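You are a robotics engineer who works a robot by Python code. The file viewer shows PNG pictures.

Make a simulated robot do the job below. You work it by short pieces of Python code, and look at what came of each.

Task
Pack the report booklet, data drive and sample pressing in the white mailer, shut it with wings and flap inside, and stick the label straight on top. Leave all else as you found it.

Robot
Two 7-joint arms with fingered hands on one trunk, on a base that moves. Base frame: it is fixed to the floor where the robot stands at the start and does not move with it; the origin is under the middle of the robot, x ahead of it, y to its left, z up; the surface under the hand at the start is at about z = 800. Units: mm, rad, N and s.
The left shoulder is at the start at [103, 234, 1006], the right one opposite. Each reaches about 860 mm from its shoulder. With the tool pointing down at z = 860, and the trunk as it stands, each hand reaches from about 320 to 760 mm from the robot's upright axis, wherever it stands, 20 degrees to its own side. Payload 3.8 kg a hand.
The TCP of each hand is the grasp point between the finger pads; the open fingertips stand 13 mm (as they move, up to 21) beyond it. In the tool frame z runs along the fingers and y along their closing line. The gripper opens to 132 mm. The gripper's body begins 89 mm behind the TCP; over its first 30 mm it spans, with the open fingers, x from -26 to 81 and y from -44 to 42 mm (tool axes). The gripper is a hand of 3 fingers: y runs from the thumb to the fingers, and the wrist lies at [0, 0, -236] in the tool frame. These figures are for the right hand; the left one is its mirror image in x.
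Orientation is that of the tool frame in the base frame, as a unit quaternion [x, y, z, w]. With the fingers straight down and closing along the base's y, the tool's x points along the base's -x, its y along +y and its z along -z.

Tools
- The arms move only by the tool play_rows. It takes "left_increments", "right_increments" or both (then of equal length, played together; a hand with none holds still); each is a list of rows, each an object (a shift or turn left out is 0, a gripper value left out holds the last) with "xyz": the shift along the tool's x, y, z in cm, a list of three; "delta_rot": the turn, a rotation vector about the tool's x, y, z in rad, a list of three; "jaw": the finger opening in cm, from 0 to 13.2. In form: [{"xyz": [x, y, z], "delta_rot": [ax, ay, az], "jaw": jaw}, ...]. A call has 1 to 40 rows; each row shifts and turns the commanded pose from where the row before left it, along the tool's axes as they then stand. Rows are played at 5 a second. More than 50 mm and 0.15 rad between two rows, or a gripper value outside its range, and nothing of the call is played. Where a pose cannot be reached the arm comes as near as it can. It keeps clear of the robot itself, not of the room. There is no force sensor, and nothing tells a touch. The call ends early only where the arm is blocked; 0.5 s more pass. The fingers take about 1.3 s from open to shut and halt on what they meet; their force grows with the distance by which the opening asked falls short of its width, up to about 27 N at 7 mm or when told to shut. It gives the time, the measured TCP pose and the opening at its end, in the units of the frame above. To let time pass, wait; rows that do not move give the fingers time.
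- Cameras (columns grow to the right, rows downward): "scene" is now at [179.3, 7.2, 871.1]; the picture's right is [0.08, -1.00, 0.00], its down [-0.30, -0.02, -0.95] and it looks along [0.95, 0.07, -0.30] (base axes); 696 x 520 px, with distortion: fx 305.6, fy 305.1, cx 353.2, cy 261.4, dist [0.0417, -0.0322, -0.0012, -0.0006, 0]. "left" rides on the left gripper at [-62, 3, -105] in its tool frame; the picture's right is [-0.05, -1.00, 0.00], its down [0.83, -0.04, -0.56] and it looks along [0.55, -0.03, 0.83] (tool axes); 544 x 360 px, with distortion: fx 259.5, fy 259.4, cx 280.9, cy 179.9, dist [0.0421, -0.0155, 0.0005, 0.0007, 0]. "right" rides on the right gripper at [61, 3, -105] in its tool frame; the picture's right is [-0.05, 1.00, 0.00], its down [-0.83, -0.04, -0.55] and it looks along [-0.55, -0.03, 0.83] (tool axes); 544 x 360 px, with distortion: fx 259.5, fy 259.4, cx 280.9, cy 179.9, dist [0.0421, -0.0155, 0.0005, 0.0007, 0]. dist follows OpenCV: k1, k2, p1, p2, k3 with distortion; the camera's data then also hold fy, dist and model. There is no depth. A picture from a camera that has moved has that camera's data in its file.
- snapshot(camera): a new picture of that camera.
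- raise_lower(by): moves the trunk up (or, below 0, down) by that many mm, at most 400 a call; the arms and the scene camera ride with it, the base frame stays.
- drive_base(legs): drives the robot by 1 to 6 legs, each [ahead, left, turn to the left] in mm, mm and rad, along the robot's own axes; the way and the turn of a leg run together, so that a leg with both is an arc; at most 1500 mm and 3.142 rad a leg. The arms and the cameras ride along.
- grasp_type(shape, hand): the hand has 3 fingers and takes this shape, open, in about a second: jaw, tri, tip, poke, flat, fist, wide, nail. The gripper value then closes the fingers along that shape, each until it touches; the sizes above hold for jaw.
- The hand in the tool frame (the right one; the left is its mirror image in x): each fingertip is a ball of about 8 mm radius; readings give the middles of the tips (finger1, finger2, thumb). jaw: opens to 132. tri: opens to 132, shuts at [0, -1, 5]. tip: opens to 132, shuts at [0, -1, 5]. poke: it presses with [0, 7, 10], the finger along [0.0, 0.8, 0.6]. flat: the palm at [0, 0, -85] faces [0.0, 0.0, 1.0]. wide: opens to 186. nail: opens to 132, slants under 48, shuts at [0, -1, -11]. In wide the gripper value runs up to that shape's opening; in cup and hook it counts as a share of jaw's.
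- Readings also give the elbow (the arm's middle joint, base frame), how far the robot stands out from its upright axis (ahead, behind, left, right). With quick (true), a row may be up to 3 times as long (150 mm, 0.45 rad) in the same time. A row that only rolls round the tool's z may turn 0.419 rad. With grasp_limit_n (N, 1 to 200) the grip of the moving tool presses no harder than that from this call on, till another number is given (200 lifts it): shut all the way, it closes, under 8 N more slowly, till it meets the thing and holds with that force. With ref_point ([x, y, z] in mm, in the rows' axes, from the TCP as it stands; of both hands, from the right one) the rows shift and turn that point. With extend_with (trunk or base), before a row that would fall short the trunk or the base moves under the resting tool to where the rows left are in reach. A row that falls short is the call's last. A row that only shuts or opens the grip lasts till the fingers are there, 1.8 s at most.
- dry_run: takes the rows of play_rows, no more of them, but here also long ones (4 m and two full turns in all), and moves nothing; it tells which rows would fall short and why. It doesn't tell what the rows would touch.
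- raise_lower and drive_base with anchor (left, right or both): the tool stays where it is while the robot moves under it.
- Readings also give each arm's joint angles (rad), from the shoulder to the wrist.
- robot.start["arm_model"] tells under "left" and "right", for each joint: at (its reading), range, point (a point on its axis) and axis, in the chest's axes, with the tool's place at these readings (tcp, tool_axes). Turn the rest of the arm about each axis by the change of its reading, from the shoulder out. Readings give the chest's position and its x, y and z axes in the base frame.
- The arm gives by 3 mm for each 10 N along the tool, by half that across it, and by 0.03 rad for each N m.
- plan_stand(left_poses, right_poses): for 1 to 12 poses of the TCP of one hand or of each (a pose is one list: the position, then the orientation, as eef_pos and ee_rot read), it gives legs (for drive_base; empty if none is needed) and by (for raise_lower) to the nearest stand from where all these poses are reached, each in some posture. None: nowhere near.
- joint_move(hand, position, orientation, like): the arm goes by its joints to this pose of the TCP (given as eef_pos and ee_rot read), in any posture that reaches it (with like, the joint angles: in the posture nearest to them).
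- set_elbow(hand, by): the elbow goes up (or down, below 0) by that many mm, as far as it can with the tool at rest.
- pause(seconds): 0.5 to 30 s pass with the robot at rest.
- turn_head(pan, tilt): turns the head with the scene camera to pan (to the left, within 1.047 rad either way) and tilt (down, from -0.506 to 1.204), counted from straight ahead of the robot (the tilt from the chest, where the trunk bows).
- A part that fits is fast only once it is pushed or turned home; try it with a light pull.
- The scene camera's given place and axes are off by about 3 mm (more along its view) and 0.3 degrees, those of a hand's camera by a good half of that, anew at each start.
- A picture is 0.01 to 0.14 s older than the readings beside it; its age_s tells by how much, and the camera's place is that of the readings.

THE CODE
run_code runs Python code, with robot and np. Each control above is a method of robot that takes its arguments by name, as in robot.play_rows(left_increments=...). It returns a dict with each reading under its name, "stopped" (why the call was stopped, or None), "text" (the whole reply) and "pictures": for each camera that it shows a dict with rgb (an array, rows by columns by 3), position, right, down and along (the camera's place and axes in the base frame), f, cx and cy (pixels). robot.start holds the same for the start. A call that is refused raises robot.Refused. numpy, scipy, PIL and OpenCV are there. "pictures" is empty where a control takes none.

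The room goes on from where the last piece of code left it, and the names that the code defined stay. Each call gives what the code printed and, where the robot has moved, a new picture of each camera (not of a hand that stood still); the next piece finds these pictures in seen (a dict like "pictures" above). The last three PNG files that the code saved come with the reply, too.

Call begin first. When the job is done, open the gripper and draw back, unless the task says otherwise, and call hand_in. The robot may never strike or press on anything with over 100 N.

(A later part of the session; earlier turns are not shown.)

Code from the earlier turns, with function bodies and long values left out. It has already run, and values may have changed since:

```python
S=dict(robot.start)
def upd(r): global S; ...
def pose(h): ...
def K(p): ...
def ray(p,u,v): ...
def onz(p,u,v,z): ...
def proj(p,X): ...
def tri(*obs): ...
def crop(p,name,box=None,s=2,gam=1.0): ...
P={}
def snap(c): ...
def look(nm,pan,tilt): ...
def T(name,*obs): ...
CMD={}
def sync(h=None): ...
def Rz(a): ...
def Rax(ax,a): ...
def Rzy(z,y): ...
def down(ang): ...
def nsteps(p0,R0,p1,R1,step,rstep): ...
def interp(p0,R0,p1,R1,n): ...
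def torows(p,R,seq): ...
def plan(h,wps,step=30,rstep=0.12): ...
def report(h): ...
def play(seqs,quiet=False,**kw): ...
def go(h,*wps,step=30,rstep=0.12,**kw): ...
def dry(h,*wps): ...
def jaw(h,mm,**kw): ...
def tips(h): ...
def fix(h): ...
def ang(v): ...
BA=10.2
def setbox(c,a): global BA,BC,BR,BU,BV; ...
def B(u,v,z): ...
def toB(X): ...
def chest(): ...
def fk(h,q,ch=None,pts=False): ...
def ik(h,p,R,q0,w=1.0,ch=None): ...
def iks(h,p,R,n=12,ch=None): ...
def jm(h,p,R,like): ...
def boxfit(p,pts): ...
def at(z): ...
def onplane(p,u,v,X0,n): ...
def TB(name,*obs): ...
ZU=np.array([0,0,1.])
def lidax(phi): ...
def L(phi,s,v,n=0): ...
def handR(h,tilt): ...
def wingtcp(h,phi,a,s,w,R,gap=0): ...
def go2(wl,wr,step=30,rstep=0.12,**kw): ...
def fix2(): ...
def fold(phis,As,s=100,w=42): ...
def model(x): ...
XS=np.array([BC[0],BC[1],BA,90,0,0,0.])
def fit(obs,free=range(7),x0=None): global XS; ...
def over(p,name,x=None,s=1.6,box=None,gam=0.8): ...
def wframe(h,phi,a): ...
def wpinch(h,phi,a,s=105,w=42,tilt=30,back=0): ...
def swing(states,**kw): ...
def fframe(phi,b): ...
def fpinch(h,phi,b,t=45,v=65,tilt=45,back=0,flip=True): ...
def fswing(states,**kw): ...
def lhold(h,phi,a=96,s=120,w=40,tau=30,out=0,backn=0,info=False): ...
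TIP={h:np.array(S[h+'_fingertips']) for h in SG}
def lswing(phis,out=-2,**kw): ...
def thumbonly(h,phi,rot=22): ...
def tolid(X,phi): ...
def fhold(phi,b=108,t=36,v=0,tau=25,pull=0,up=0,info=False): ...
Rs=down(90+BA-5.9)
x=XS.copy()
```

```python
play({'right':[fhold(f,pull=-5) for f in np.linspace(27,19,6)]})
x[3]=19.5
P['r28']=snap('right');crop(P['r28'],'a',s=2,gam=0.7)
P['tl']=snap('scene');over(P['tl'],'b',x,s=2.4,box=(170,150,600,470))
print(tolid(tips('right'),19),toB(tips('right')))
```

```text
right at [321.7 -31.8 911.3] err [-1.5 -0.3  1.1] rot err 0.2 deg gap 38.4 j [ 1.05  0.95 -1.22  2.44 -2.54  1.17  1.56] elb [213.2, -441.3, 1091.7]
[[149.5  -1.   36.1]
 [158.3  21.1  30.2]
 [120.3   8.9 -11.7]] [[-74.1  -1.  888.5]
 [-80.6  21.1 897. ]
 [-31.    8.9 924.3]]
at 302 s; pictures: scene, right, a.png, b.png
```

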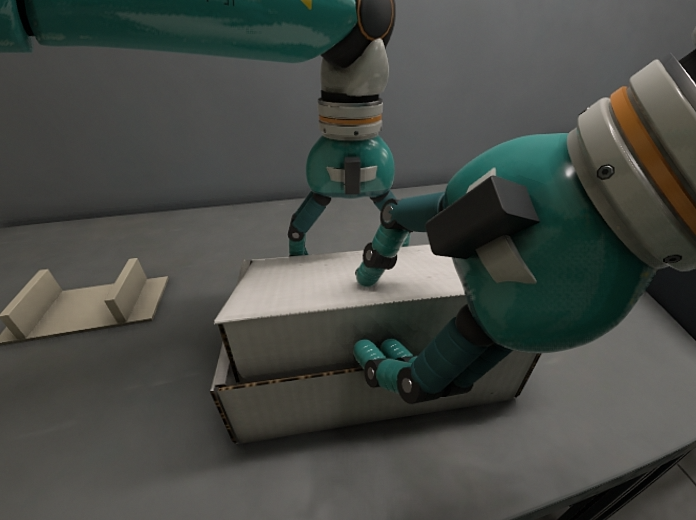

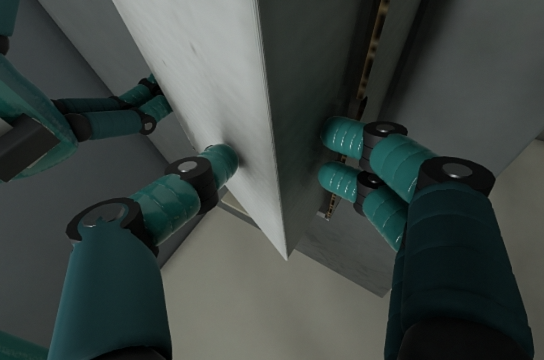

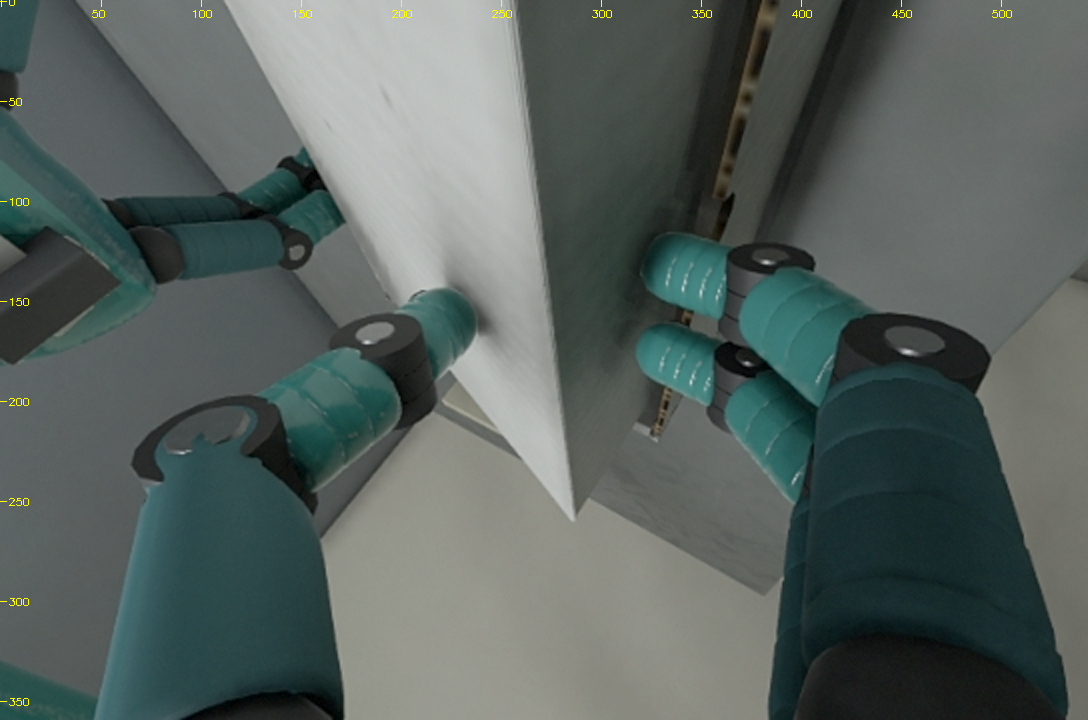

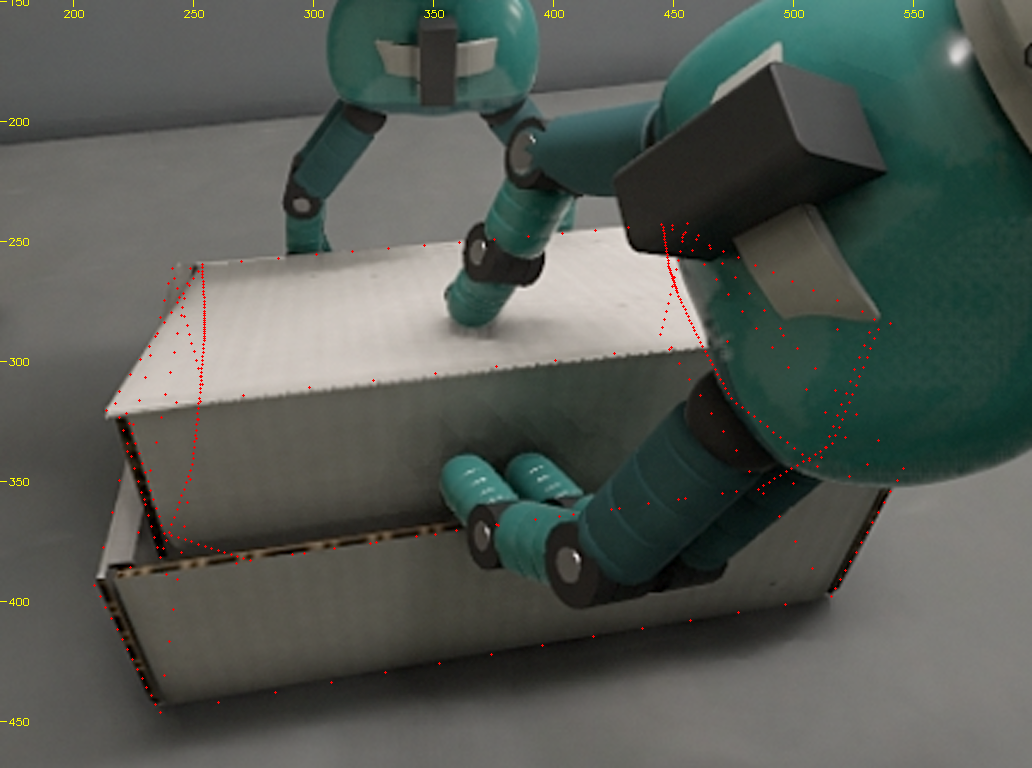

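```python
p0,R0=CMD['right'];Tt=p0+R0@TIP['right'][2];tl=tolid(Tt,19)[0];print(tl)
def tpose(phi,rot,dn=0):
    Q=Rax(BV,rot)@R0
    return L(phi,tl[0],tl[1],tl[2]+dn)-Q@TIP['right'][2],Q
for rot in(40,-40):
    p,Q=tpose(19,rot);print(rot,toB(p+TIP['right']@Q.T))
sgn=1 if toB(tpose(19,40)[0]+tpose(19,40)[1]@TIP['right'][0])[2]>toB(tpose(19,-40)[0]+tpose(19,-40)[1]@TIP['right'][0])[2] else -1
play({'right':[tpose(19-r/14,sgn*r) for r in np.linspace(3,42,12)]})
for f in (12,8,4,2,0):
    go('right',tpose(f,sgn*42),step=3,quiet=True);print(f,pose('right')[0]-CMD['right'][0],toB(tips('right')[2]),S['right_fingertips'][2])
x[3]=0;x[6]=90
P['tm']=snap('scene');crop(P['tm'],'b',(170,150,600,470),2.4)
```

```text
[118.5   9.2 -10. ]
40 [[-85.6  -0.  923.4]
 [-84.8  20.7 933.3]
 [-29.8   9.2 922. ]]
-40 [[-40.8  -0.  867.3]
 [-50.5  20.7 869.8]
 [-29.8   9.2 922. ]]
right at [320.7 -32.6 925.3] err [ 1.2 -0.8  0.7] rot err 0.4 deg gap 38.1 j [ 1.27  0.89 -1.14  1.96 -1.44  1.22  1.19] elb [254.9, -408.3, 1139.9]
12 [ 0.6 -1.6  1.3] [-34.2   8.1 909.8] [0.1, -28.0, 4.4]
8 [-1.6 -2.6  1.7] [-37.7   7.1 902.1] [0.2, -28.9, 4.3]
4 [-1.4 -1.9  1.3] [-39.1   7.9 893.5] [0.2, -28.9, 4.3]
2 [-2.  -2.8  1.2] [-40.3   7.  889.3] [0.2, -28.9, 4.3]
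0 [-1.2 -0.7  0.9] [-40.9   9.  885.5] [0.1, -27.7, 3.9]
at 309 s; pictures: scene, right, b.png
```

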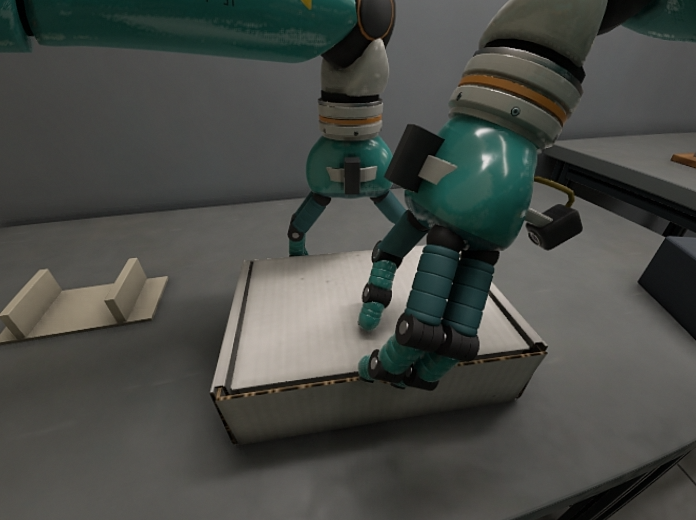

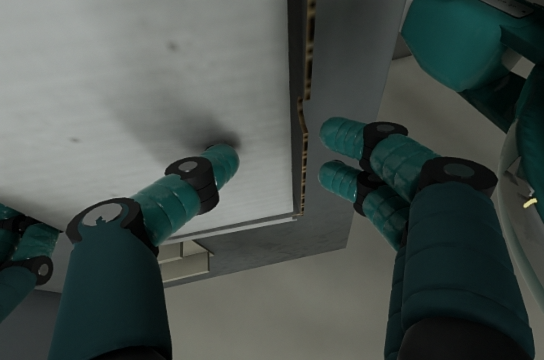

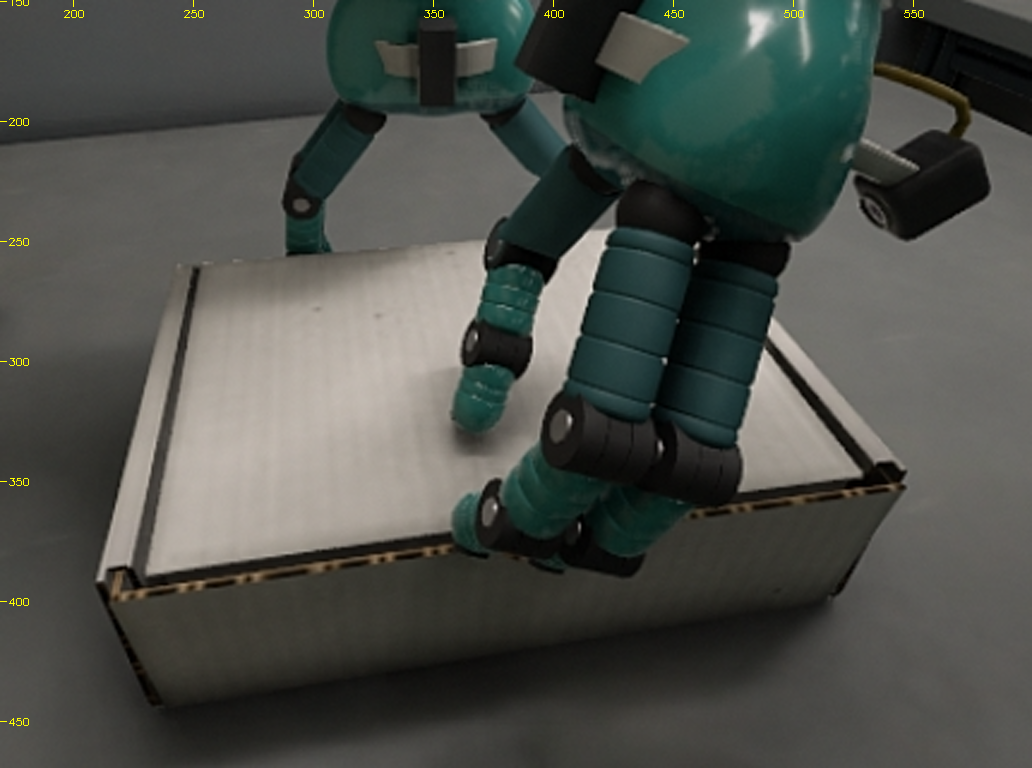

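```python
go2([(CMD['left'][0]+BU*12,None),(CMD['left'][0]+BU*15+ZU*100,None),(B(40,220,1000),down(150))],[(CMD['right'][0]+ZU*12,None),(CMD['right'][0]+ZU*60,None),(B(-40,-230,990),down(190))],step=25)
upd(robot.pause(seconds=2))
P['tn']=look('tn',-0.07,0.7);crop(P['tn'],'b',(170,150,600,470),2.6)
P['l17']=snap('left');P['r29']=snap('right');crop(P['l17'],'a',s=2);crop(P['r29'],'c',s=2)
```

```text
left at [ 396.9  189.9 1000.9] err [-1.5  1.5  0.9] rot err 0.2 deg gap 99.8 j [ 1.37  1.04 -0.98  1.86 -1.55  1.73  0.58] elb [238.8, 439.9, 1192.0]
right at [ 359.2 -269.9  989.7] err [-1.4 -2.8 -0.3] rot err 0.2 deg gap 38.9 j [ 1.35  1.36 -1.1   2.04 -1.46  1.55  0.82] elb [175.3, -503.2, 1228.7]
at 316 s; pictures: scene, right, left, b.png, a.png, c.png
```

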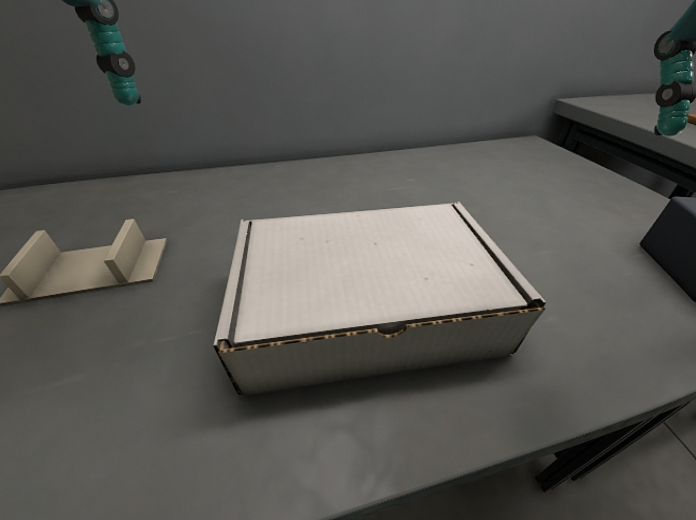

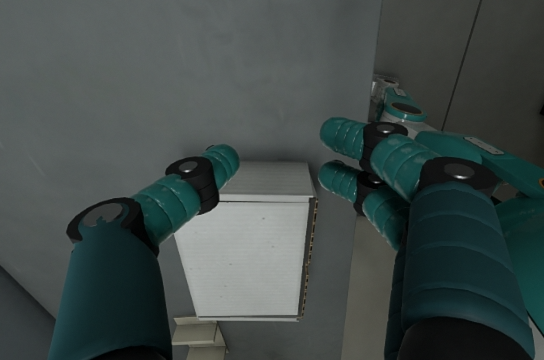

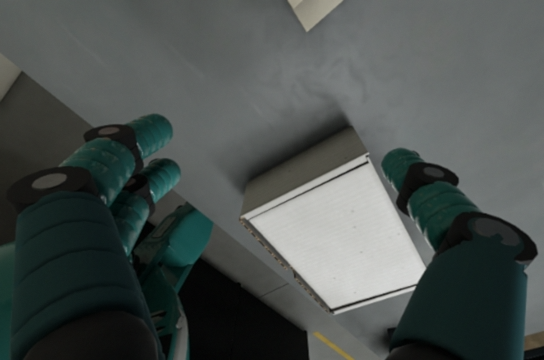

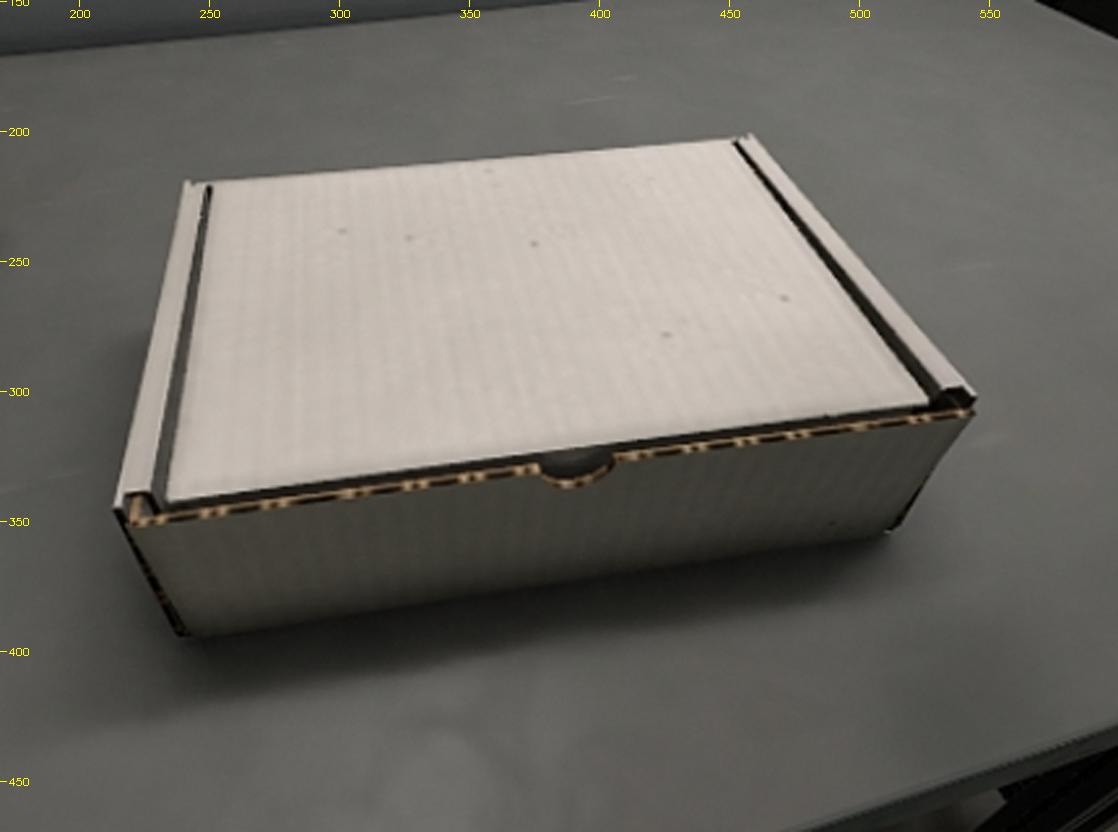

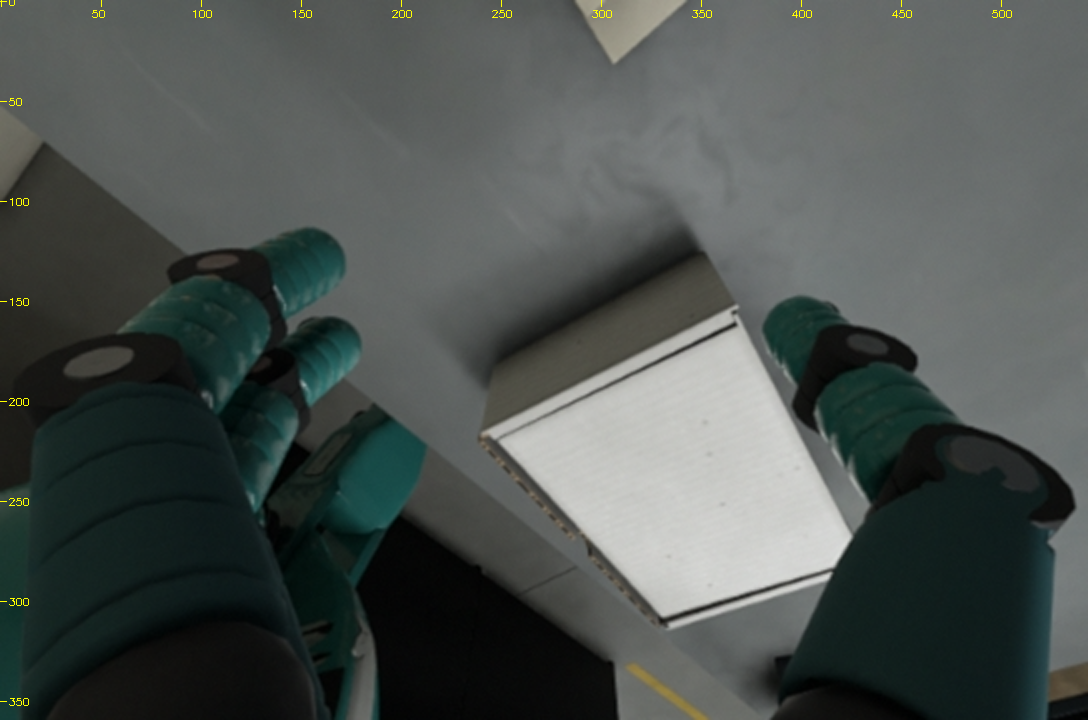

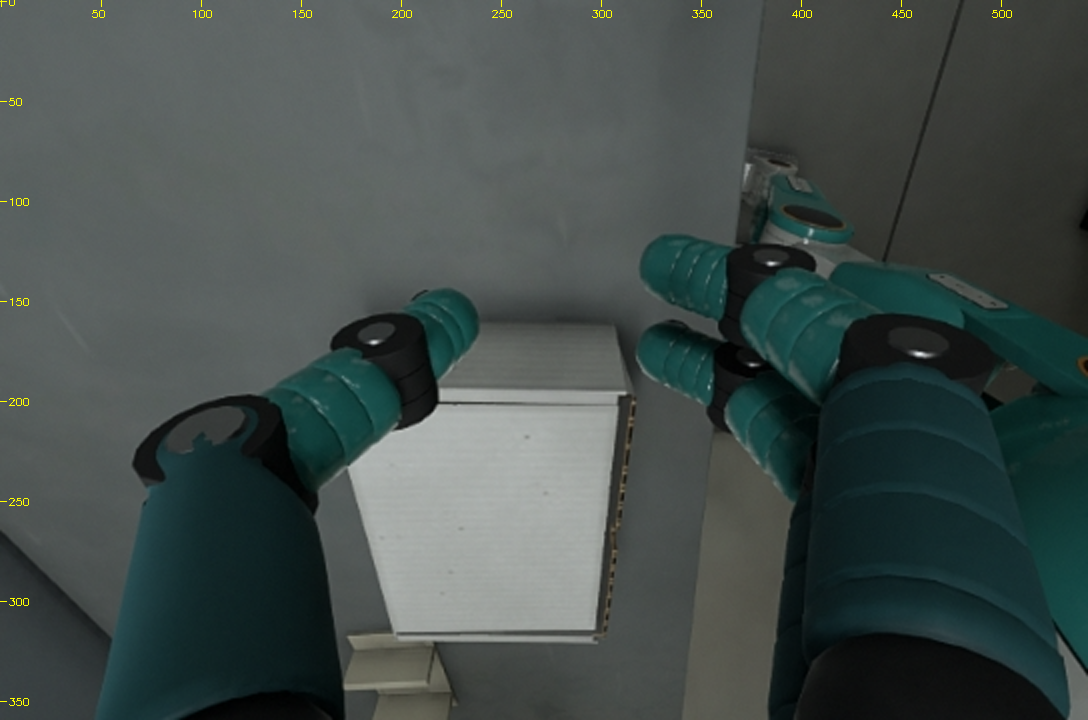

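```python
fit({'tn':{'FLout':(213,346),'FRout':(545,301.5),'FLb':(241,394),'FRb':(510,354),'BLout':(240.5,219),'BRout':(459,201)},'l17':{'FLout':(239,216),'BLout':(368.5,153),'FRout':(333,314)},'r29':{'FRout':(314.5,195.5),'FLout':(298,320)}},free=[0,1,2],x0=[*XS[:3],0,90,90,90])
TB('lid FL',('tn',233.5,342.5),('r29',297,314),('l17',248,219))
TB('lid FR',('tn',527,305),('r29',307.5,201.5),('l17',329,308))
TB('wall FL',('tn',220,350),('r29',302,318),('l17',240.5,221))
TB('wall FR',('tn',544,308),('r29',316,197))
TB('speck',('tn',471,264),('r29',262.5,217.5),('l17',354,292))
TB('speck',('tn',375,243),('r29',230,263.5),('l17',360.5,251.5))
lFR=T('lab free right',('r4',389,147.5),('sb',515,172),('r1',100.5,54),('r0',4.5,83),('sj',540,154))
lFL=T('lab free left',('r4',348,196),('sb',478,187),('r1',148.5,60),('r0',81,91),('sj',503,169))
lBL=T('lab back left',('r4',265.5,161),('sb',416,157),('r1',159,124),('sj',445,135))
lBR=T('lab back right',('r4',297.5,101.5),('sb',452,146.5),('r1',117,120),('r0',47,172),('sj',476,127))
print(np.linalg.norm(lFR-lFL),np.linalg.norm(lBL-lFL),ang(lBL-lFL),ang(lBR-lFR),ang(lFL-lFR))
T('bar L',('r4',326,194),('sb',457,183),('r1',159,78))
T('bar R',('r4',376,129),('sb',506,165),('r1',98,70))
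T('disp top FL',('r4',319,196),('sb',446,182),('r1',164,82))
T('disp bot FL',('sb',437,228),('r1',178,74),('sj',455,212))
```

```text
cx,cy,yaw,phi,wL,wR,flap [379.7 -34.9   4.9   0.   90.   90.   90. ] max res px 2.5
lid FL [-78.7 112.6 868.4] [0.2, 0.2, 0.2]
lid FR [ -78.  -113.5  868.2] [1.2, 2.8, 2.6]
wall FL [-86.4 118.2 872.1] [1.0, 0.5, 0.9]
wall FR [ -84.1 -123.3  871.1] [1.0, 1.0]
speck [-26.5 -90.7 870.7] [0.7, 1.4, 1.6]
speck [ 16.8 -10.4 872. ] [0.5, 0.9, 1.3]
lab free right [ 313.7 -491.3  874.6] [0.2, 0.4, 0.9, 1.4, 0.3]
lab free left [ 325.4 -416.3  873.4] [1.3, 0.2, 0.3, 2.5, 3.3]
lab back left [ 435.4 -436.3  876.4] [3.7, 3.3, 2.8, 8.7]
lab back right [ 425.7 -510.   875. ] [0.7, 0.5, 0.7, 3.0, 2.9]
75.88577611486295 111.76096200693297 -10.284379742996265 -9.460227772121744 81.13272268376359
bar L [ 353.  -409.7  871.7] [0.3, 1.9, 1.6]
bar R [ 336.  -506.8  873.3] [1.4, 2.1, 1.1]
disp top FL [ 361.5 -402.9  871.6] [1.4, 1.3, 0.5]
disp bot FL [ 361.6 -402.4  799.7] [0.7, 1.2, 1.3]
at 316 s; pictures: none, as the robot has not moved
```

```python
print('wall',[onz(P['l2'],u,v,0) for u,v in [(236,218),(257,285)]],[onz(P['sa'],u,v,0) for u,v in [(128,519),(176,452)]])
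upd(robot.drive_base(legs=[[-115,0,0]]));sync();print(S['robot x, y, heading'])
LA=-9.5;LD=np.array([np.cos(np.radians(LA)),np.sin(np.radians(LA)),0]);LF=(lFR+lFL)/2;LF[2]=874
def hpose(dirv,pitch,up):
    k=np.radians(pitch);return Rzy(dirv*np.cos(k)-ZU*np.sin(k),ZU*up)
for up in(1,-1):
    print('fingers up' if up>0 else 'fingers down')
    print('pick');iks('right',LF+LD*8,hpose(LD,0,up),8)
    print('place');iks('right',B(-40,0,915),hpose(BU,25,up),8)
```

```text
wall [array([-598.5,  503.1,    0. ]), array([-1244.3,   377.5,     0. ])] [array([-54.1, 606.8,   0. ]), array([115.5, 645.2,   0. ])]
[-149.9, 1.7, 0.004]
fingers up
pick
[ 0.99  1.33 -1.97  1.83  2.25  1.43 -0.5 ] elbow [  13.7 -525.3 1140.6] margin 0.58
[ 1.01 -0.31  2.    1.83  0.91 -1.4  -1.8 ] elbow [  72.3 -131.4  963. ] margin 0.09
[-0.14  0.45  0.13  1.8  -0.98 -0.11  1.45] elbow [-202.6 -387.2  896.3] margin 0.71
[-0.13  0.39  0.18  1.8  -0.54 -0.07  0.97] elbow [-201.1 -371.9  888.9] margin 0.71
[-0.12  0.34  0.22  1.8   0.31 -0.06  0.07] elbow [-198.8 -357.2  882.5] margin 0.71
place
[ 0.72  0.48 -1.01  2.09  2.85  1.49 -1.94] elbow [  60.9 -340.6  948.5] margin 0.01
[ 1.87  0.44 -2.19  2.08 -2.85  1.49 -0.63] elbow [ 192.2 -231.2 1248.6] margin 0.01
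[ 0.07 -0.39 -0.36  2.05 -0.52 -0.97  0.07] elbow [-138.5 -109.8  886.8] margin 0.01
[ 0.38  0.14 -0.66  2.07 -0.46 -1.29  0.71] elbow [ -40.5 -262.   875.8] margin 0.44
[ 0.07 -0.39 -0.36  2.05 -0.52 -0.97  0.07] elbow [-138.5 -109.8  886.8] margin 0.01
[ 1.87  0.44 -2.19  2.08 -2.85  1.49 -0.63] elbow [ 192.2 -231.2 1248.6] margin 0.01
[ 1.87  0.44 -2.19  2.08 -2.85  1.49 -0.63] elbow [ 192.2 -231.2 1248.6] margin 0.01
fingers down
pick
[ 0.59  1.36 -1.43  1.83  2.14  1.23  2.49] elbow [ -42.3 -541.9 1108.4] margin 0.51
[ 1.08 -0.28  2.1   1.83 -2.27  1.46 -1.85] elbow [  87.5 -135.   976. ] margin 0.12
[ 0.36 -0.3   1.11  1.83 -1.98  0.86 -1.46] elbow [ -68.5 -165.2  876.9] margin 0.10
[-0.12  0.33  0.23  1.8  -2.7   0.07 -0.07] elbow [-198.3 -354.7  881.5] margin 0.17
[-0.14  0.75 -0.14  1.8  -1.27 -0.42 -1.15] elbow [-192.5 -461.2  945.9] margin 0.71
[-0.03  0.08  0.48  1.81 -1.88  0.32 -1.11] elbow [-172.5 -281.6  861. ] margin 0.48
[-0.14  0.46  0.12  1.8  -1.01 -0.12 -1.65] elbow [-202.7 -389.   897.3] margin 0.71
[ 0.52  1.36 -1.34  1.83 -1.01 -1.2  -0.67] elbow [ -51.2 -543.1 1102.3] margin 0.68
place
[ 2.23  0.03 -2.56  2.07  0.48 -1.26 -0.07] elbow [ 139.3  -86.9 1312.1] margin 0.01
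[ 0.29  0.02 -0.58  2.07 -0.49 -1.22 -2.58] elbow [ -68.7 -228.7  867.5] margin 0.42
[ 1.87  0.44 -2.19  2.08 -2.85  1.49  2.51] elbow [ 192.2 -231.1 1248.6] margin 0.01
[ 0.51  0.3  -0.8   2.08 -0.39 -1.39 -2.22] elbow [   3.1 -303.3  899.4] margin 0.44
[ 0.99  0.6  -1.29  2.09 -0.15 -1.56 -1.62] elbow [ 118.6 -355.4 1020. ] margin 0.42
at 318 s; pictures: scene, right, left
```

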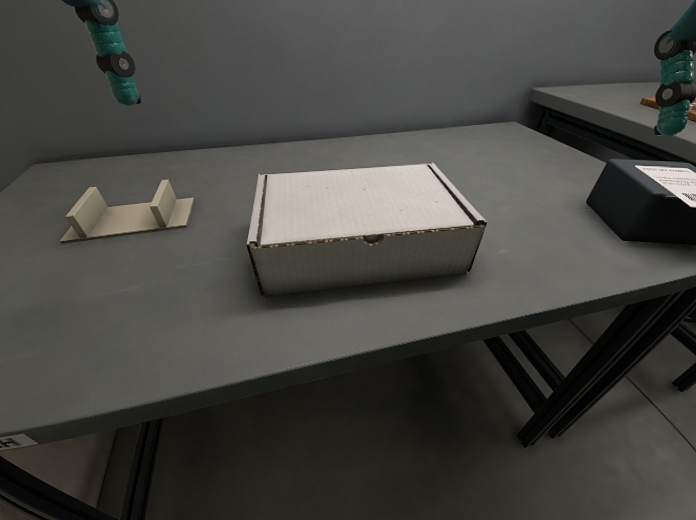

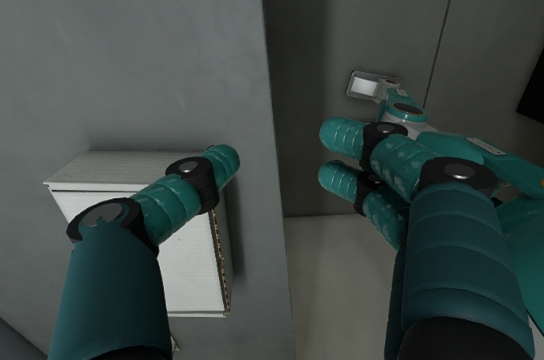

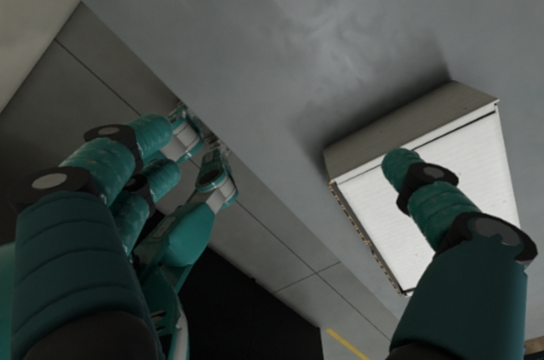

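```python
Rl=hpose(LD,0,1)
go('right',([200,-380,1020],None))
q,er=ik('right',np.array([210,-435,990.]),Rl,[0.3,1.1,-0.8,2.0,-1.1,-0.8,2.2],0.5);print(np.round(q,2),er)
jm('right',[210,-435,990.],Rl,q)
dry('right',(LF-LD*70,Rl),(LF+LD*8,Rl),(LF-LD*40+ZU*60,hpose(LD,25,1)),([300,-300,970],hpose(BU,25,1)),(B(-40,0,960),hpose(BU,25,1)),(B(-40,0,910),hpose(BU,25,1)))
```

```text
right at [ 198.3 -378.2 1024.2] err [-1.7  1.8  4.2] rot err 0.5 deg gap 38.9 j [ 1.25  1.75 -1.03  2.1  -1.33  1.5   0.5 ] elb [-55.1, -543.3, 1272.5]
[-0.1  1.7 -0.9  2.4 -1.  -1.4  2.4] 0.001696171999397153
right at [ 209.8 -434.2  995.9] err [-0.2  0.8  5.9] rot err 0.7 deg gap 38.9 j [-0.06  1.75 -0.86  2.42 -1.03 -1.36  2.36] elb [-134.0, -563.9, 1215.2]
DRY right every row is in reach
right fingertips at the last pose, as now bent (base frame): [[356.0, -26.0, 935.0], [358.0, -50.0, 935.0], [333.0, -39.0, 885.0]]
at 325 s; pictures: scene, right
```

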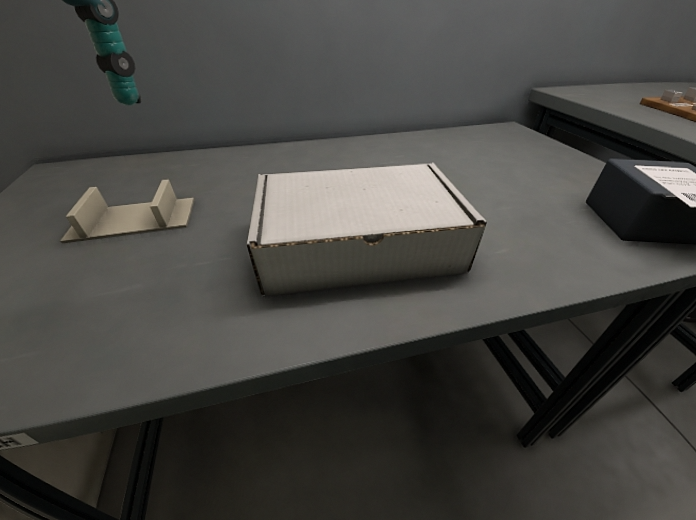

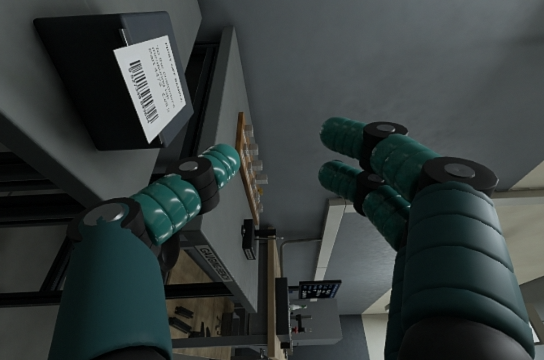

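```python
P['r30']=seen['right']
go('right',(LF-LD*45+ZU*40,Rl),step=25);fix('right')
P['r31']=snap('right')
go('right',(LF-LD*30,Rl),step=15)
P['r32']=snap('right')
P['to']=look('to',-0.85,0.55)
crop(P['r31'],'a',(100,0,380,220),4);crop(P['r32'],'b',(160,0,400,240),4);crop(P['to'],'c',(250,170,530,380),4)
```

```text
right at [ 274.7 -447.2  913.7] err [-0.5 -0.8 -0.3] rot err 0.6 deg gap 38.9 j [ 0.08  1.42 -0.87  2.06 -1.07 -1.13  2.33] elb [-124.9, -557.9, 1109.1]
right at [ 275.1 -446.7  914.2] err [-0.1 -0.3  0.2] rot err 0.3 deg gap 38.9 j [ 0.08  1.42 -0.87  2.07 -1.06 -1.13  2.31] elb [-127.6, -558.9, 1111.2]
right at [ 291.5 -449.6  874. ] err [ 1.5 -0.7  0. ] rot err 0.3 deg gap 38.9 j [ 0.12  1.3  -0.89  1.91 -1.13 -1.08  2.34] elb [-120.4, -547.3, 1070.7]
at 330 s; pictures: scene, right, a.png, b.png, c.png
```

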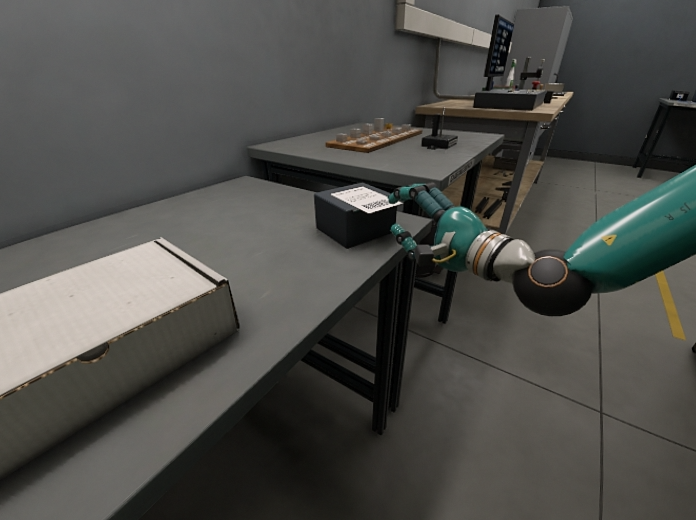

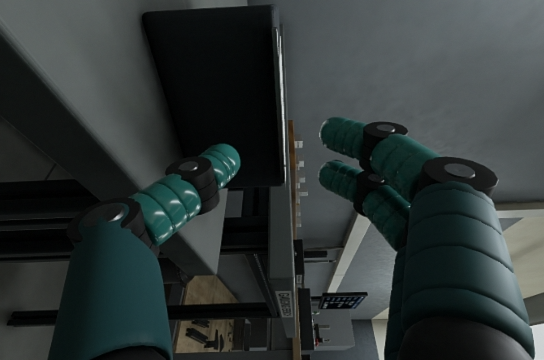

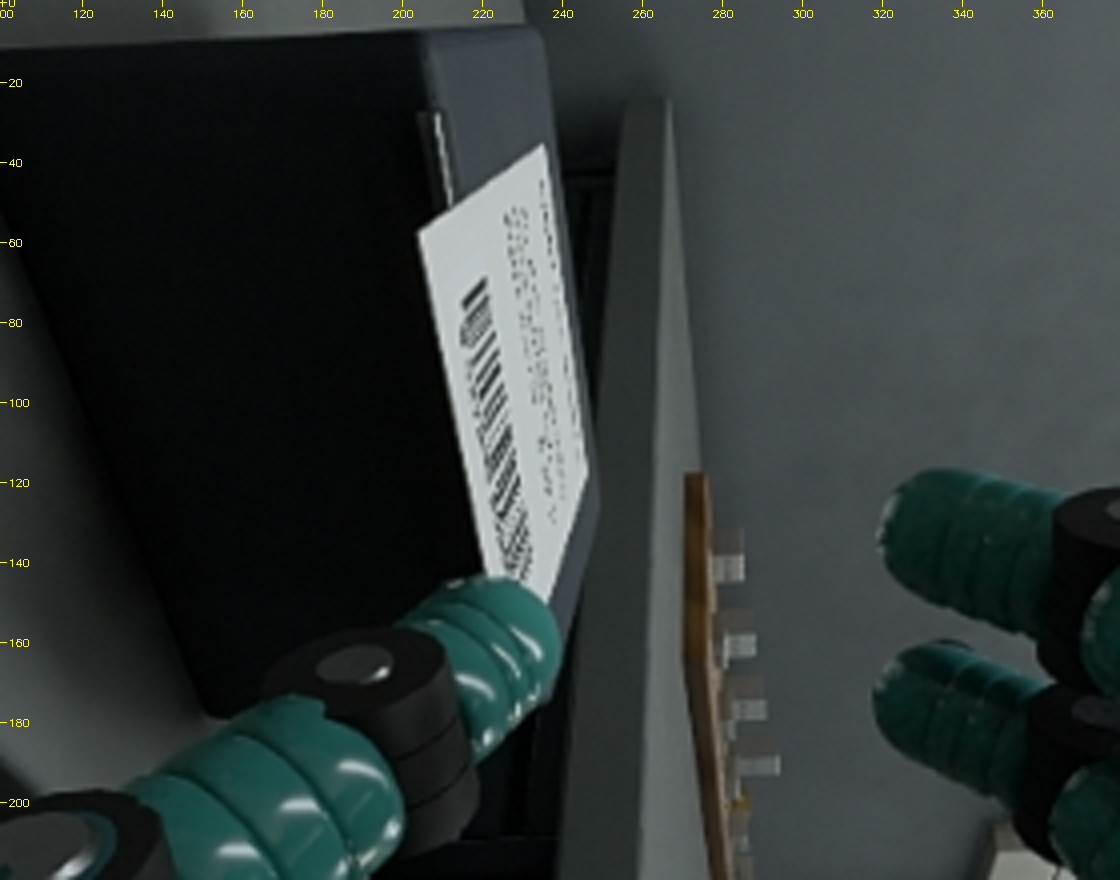

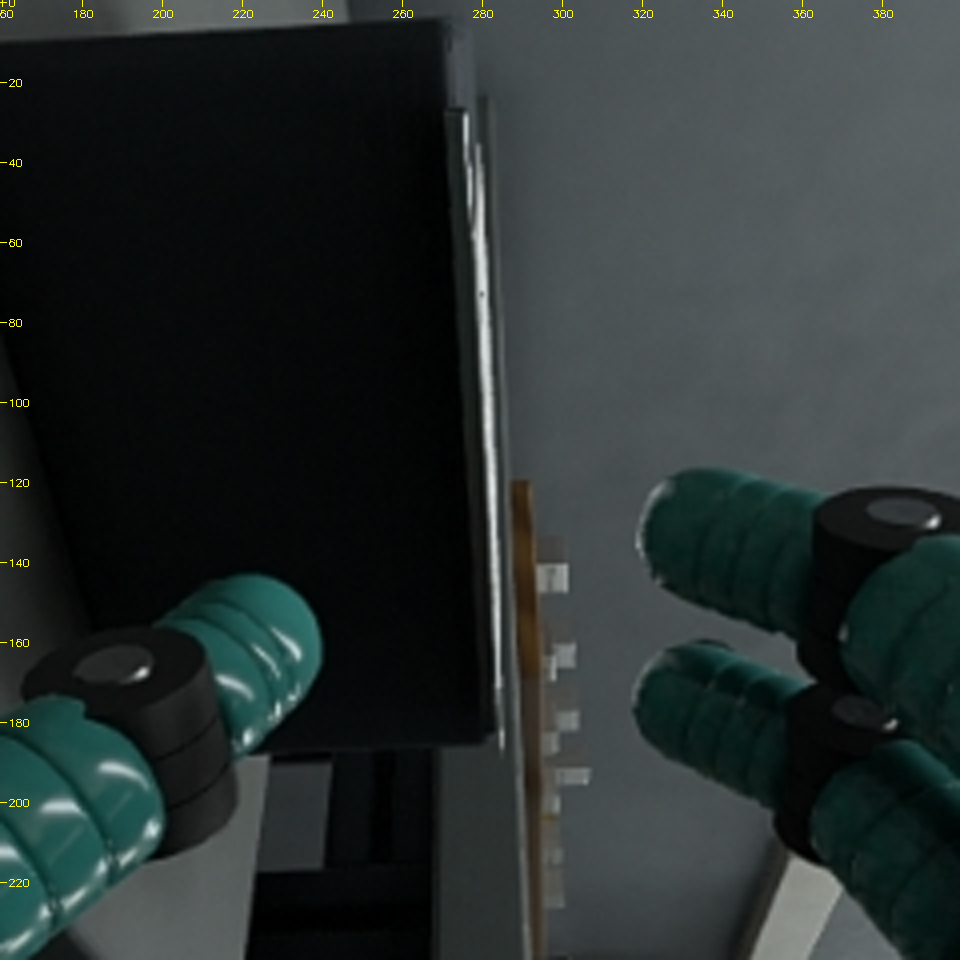

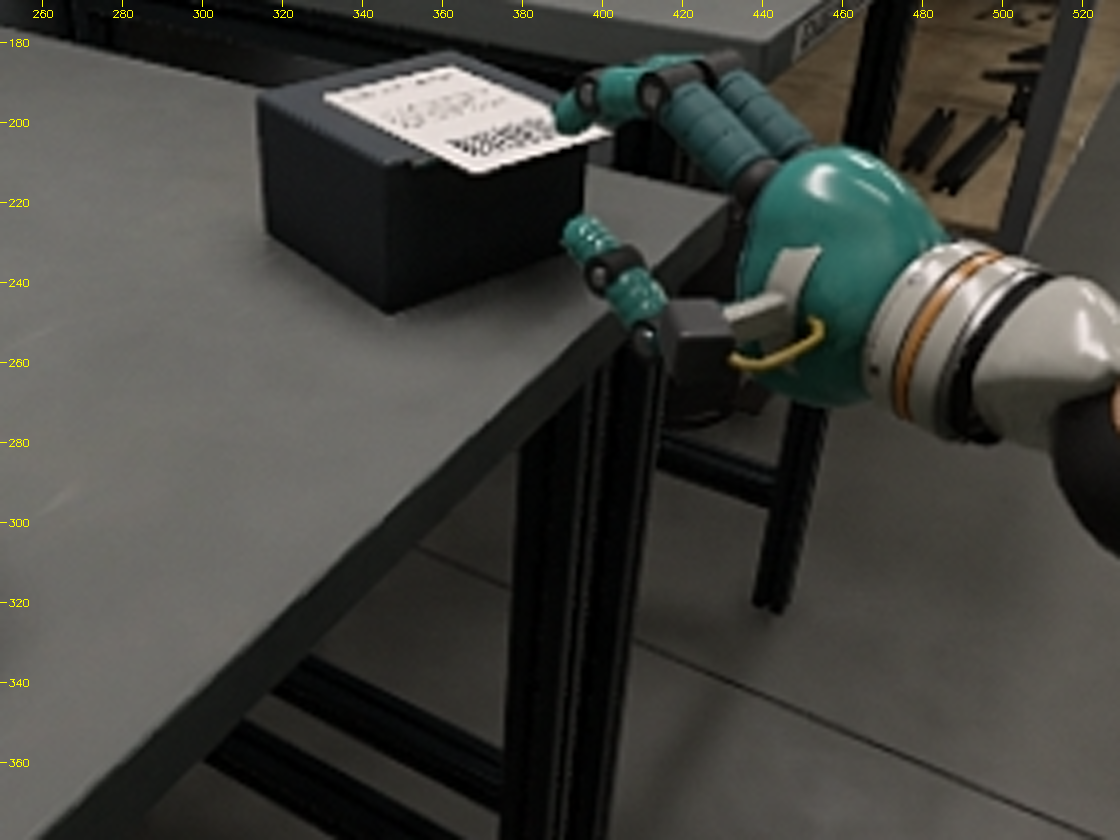

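```python
lFL=T('FL',('r31',204,57.5),('r30',113,51),('r4',348,196),('to',367.5,212.5))
lBL=T('BL',('r31',235,35.5),('r30',167,35),('r4',265.5,161),('to',330,193))
lBR=T('BR',('r31',246.5,118),('r30',187,104),('r4',297.5,101.5),('to',363.5,185.5))
lFR=T('FR',('r30',149,143),('r32',284.5,187),('r4',389,147.5))
LA=(ang(lBL-lFL)+ang(lBR-lFR))/2;print(LA,ang(lFL-lFR),np.linalg.norm(lFL-lFR),np.linalg.norm(lBL-lFL))
LF=(lFL+lFR)/2;LD=np.array([np.cos(np.radians(LA)),np.sin(np.radians(LA)),0]);Rl=hpose(LD,0,1);print(LF)
e=pose('right')[0]-CMD['right'][0]
go('right',(LF+LD*8-ZU*0.5-e,Rl),step=8)
jaw('right',0,grasp_limit_n=12)
P['r33']=snap('right');crop(P['r33'],'a',(160,0,400,280),3.5);crop(snap('scene'),'b',(290,160,470,280),6)
```

```text
FL [ 327.6 -416.1  874.5] [0.7, 0.6, 0.6, 0.2]
BL [ 439.1 -434.2  875.2] [1.1, 0.8, 0.8, 0.7]
BR [ 426.  -509.6  876.4] [1.9, 2.1, 0.6, 2.7]
FR [ 315.5 -490.7  875.8] [0.2, 1.3, 1.4]
-9.45036690601055 80.77066409334944 75.52076443597383 112.97046374072282
[ 321.5 -453.4  875.2]
right at [ 328.6 -454.8  875. ] err [ 0.3 -0.6  0.2] rot err 0.3 deg gap 38.9 j [ 0.21  1.26 -0.89  1.82 -1.09 -1.    2.34] elb [-97.2, -537.9, 1062.6]
right gap 0.1 [[12.6, 8.8, 5.4], [-12.0, 8.7, 4.0], [0.1, -5.3, 3.9]]
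at 334 s; pictures: scene, right, a.png, b.png
```

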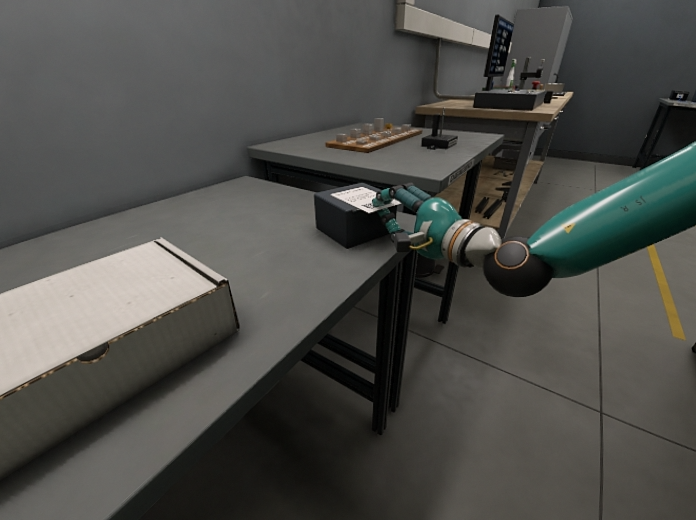

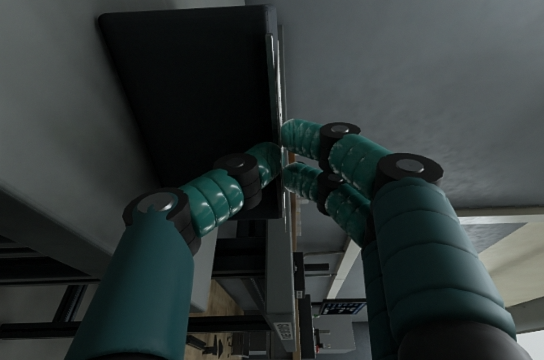

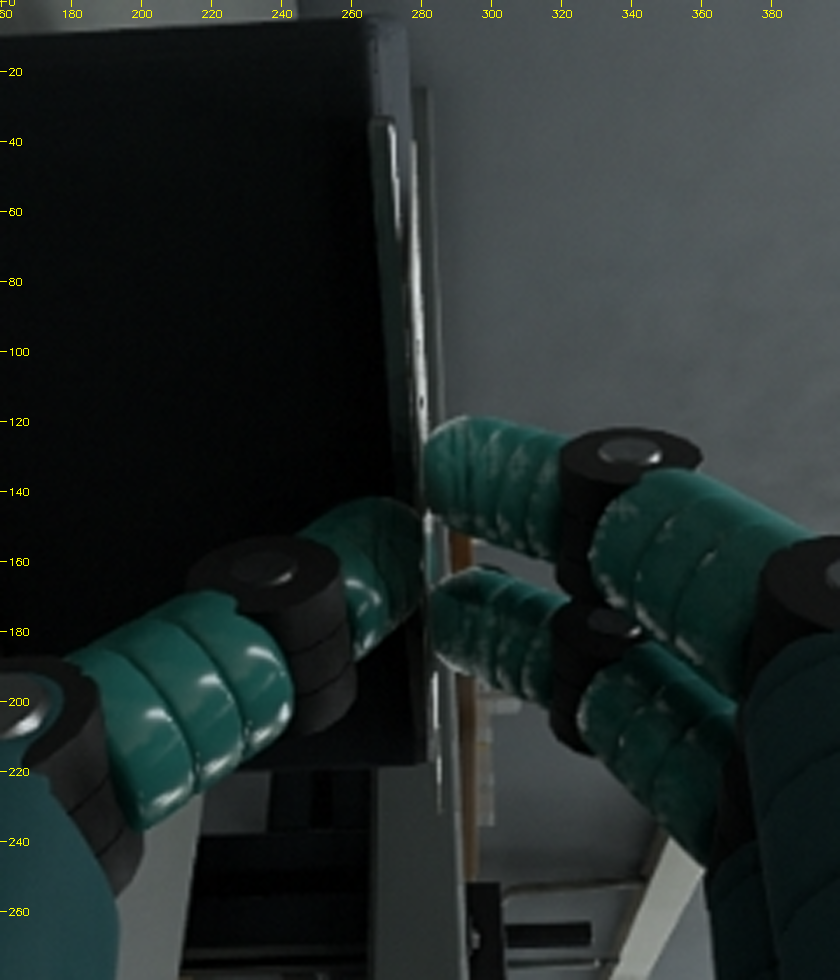

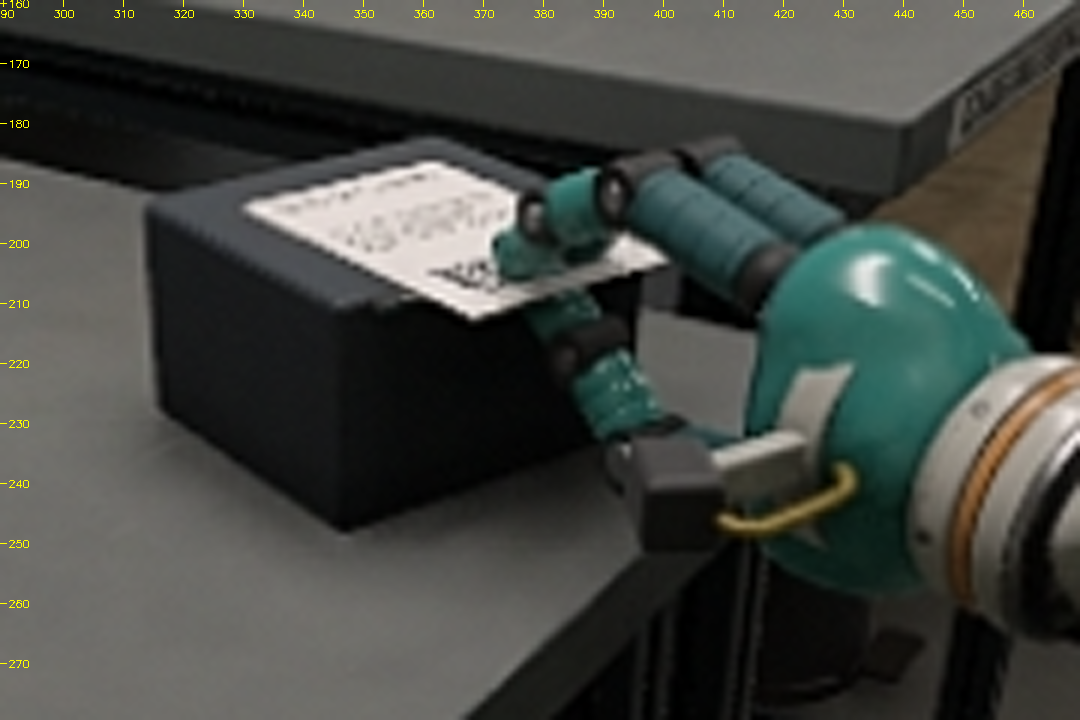

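```python
p0=CMD['right'][0].copy();piv=p0+LD*105
def peel(th):
    k=np.radians(th);return piv-105*(LD*np.cos(k)-ZU*np.sin(k)),hpose(LD,th,1)
play({'right':[peel(t) for t in np.linspace(1,10,8)]})
print(S['right_fingertips'])
crop(snap('right'),'a',(130,0,400,280),3.2);crop(snap('scene'),'b',(290,150,470,270),6)
```

```text
right at [ 329.2 -455.1  894.8] err [-0.7 -0.6  1.8] rot err 0.1 deg gap 0.1 j [ 0.24  1.42 -0.87  1.98 -0.77 -0.91  2.19] elb [-96.6, -557.2, 1110.9]
[[12.6, 8.8, 5.4], [-12.0, 8.7, 4.0], [0.6, -4.0, 4.2]]
at 336 s; pictures: scene, right, a.png, b.png
```

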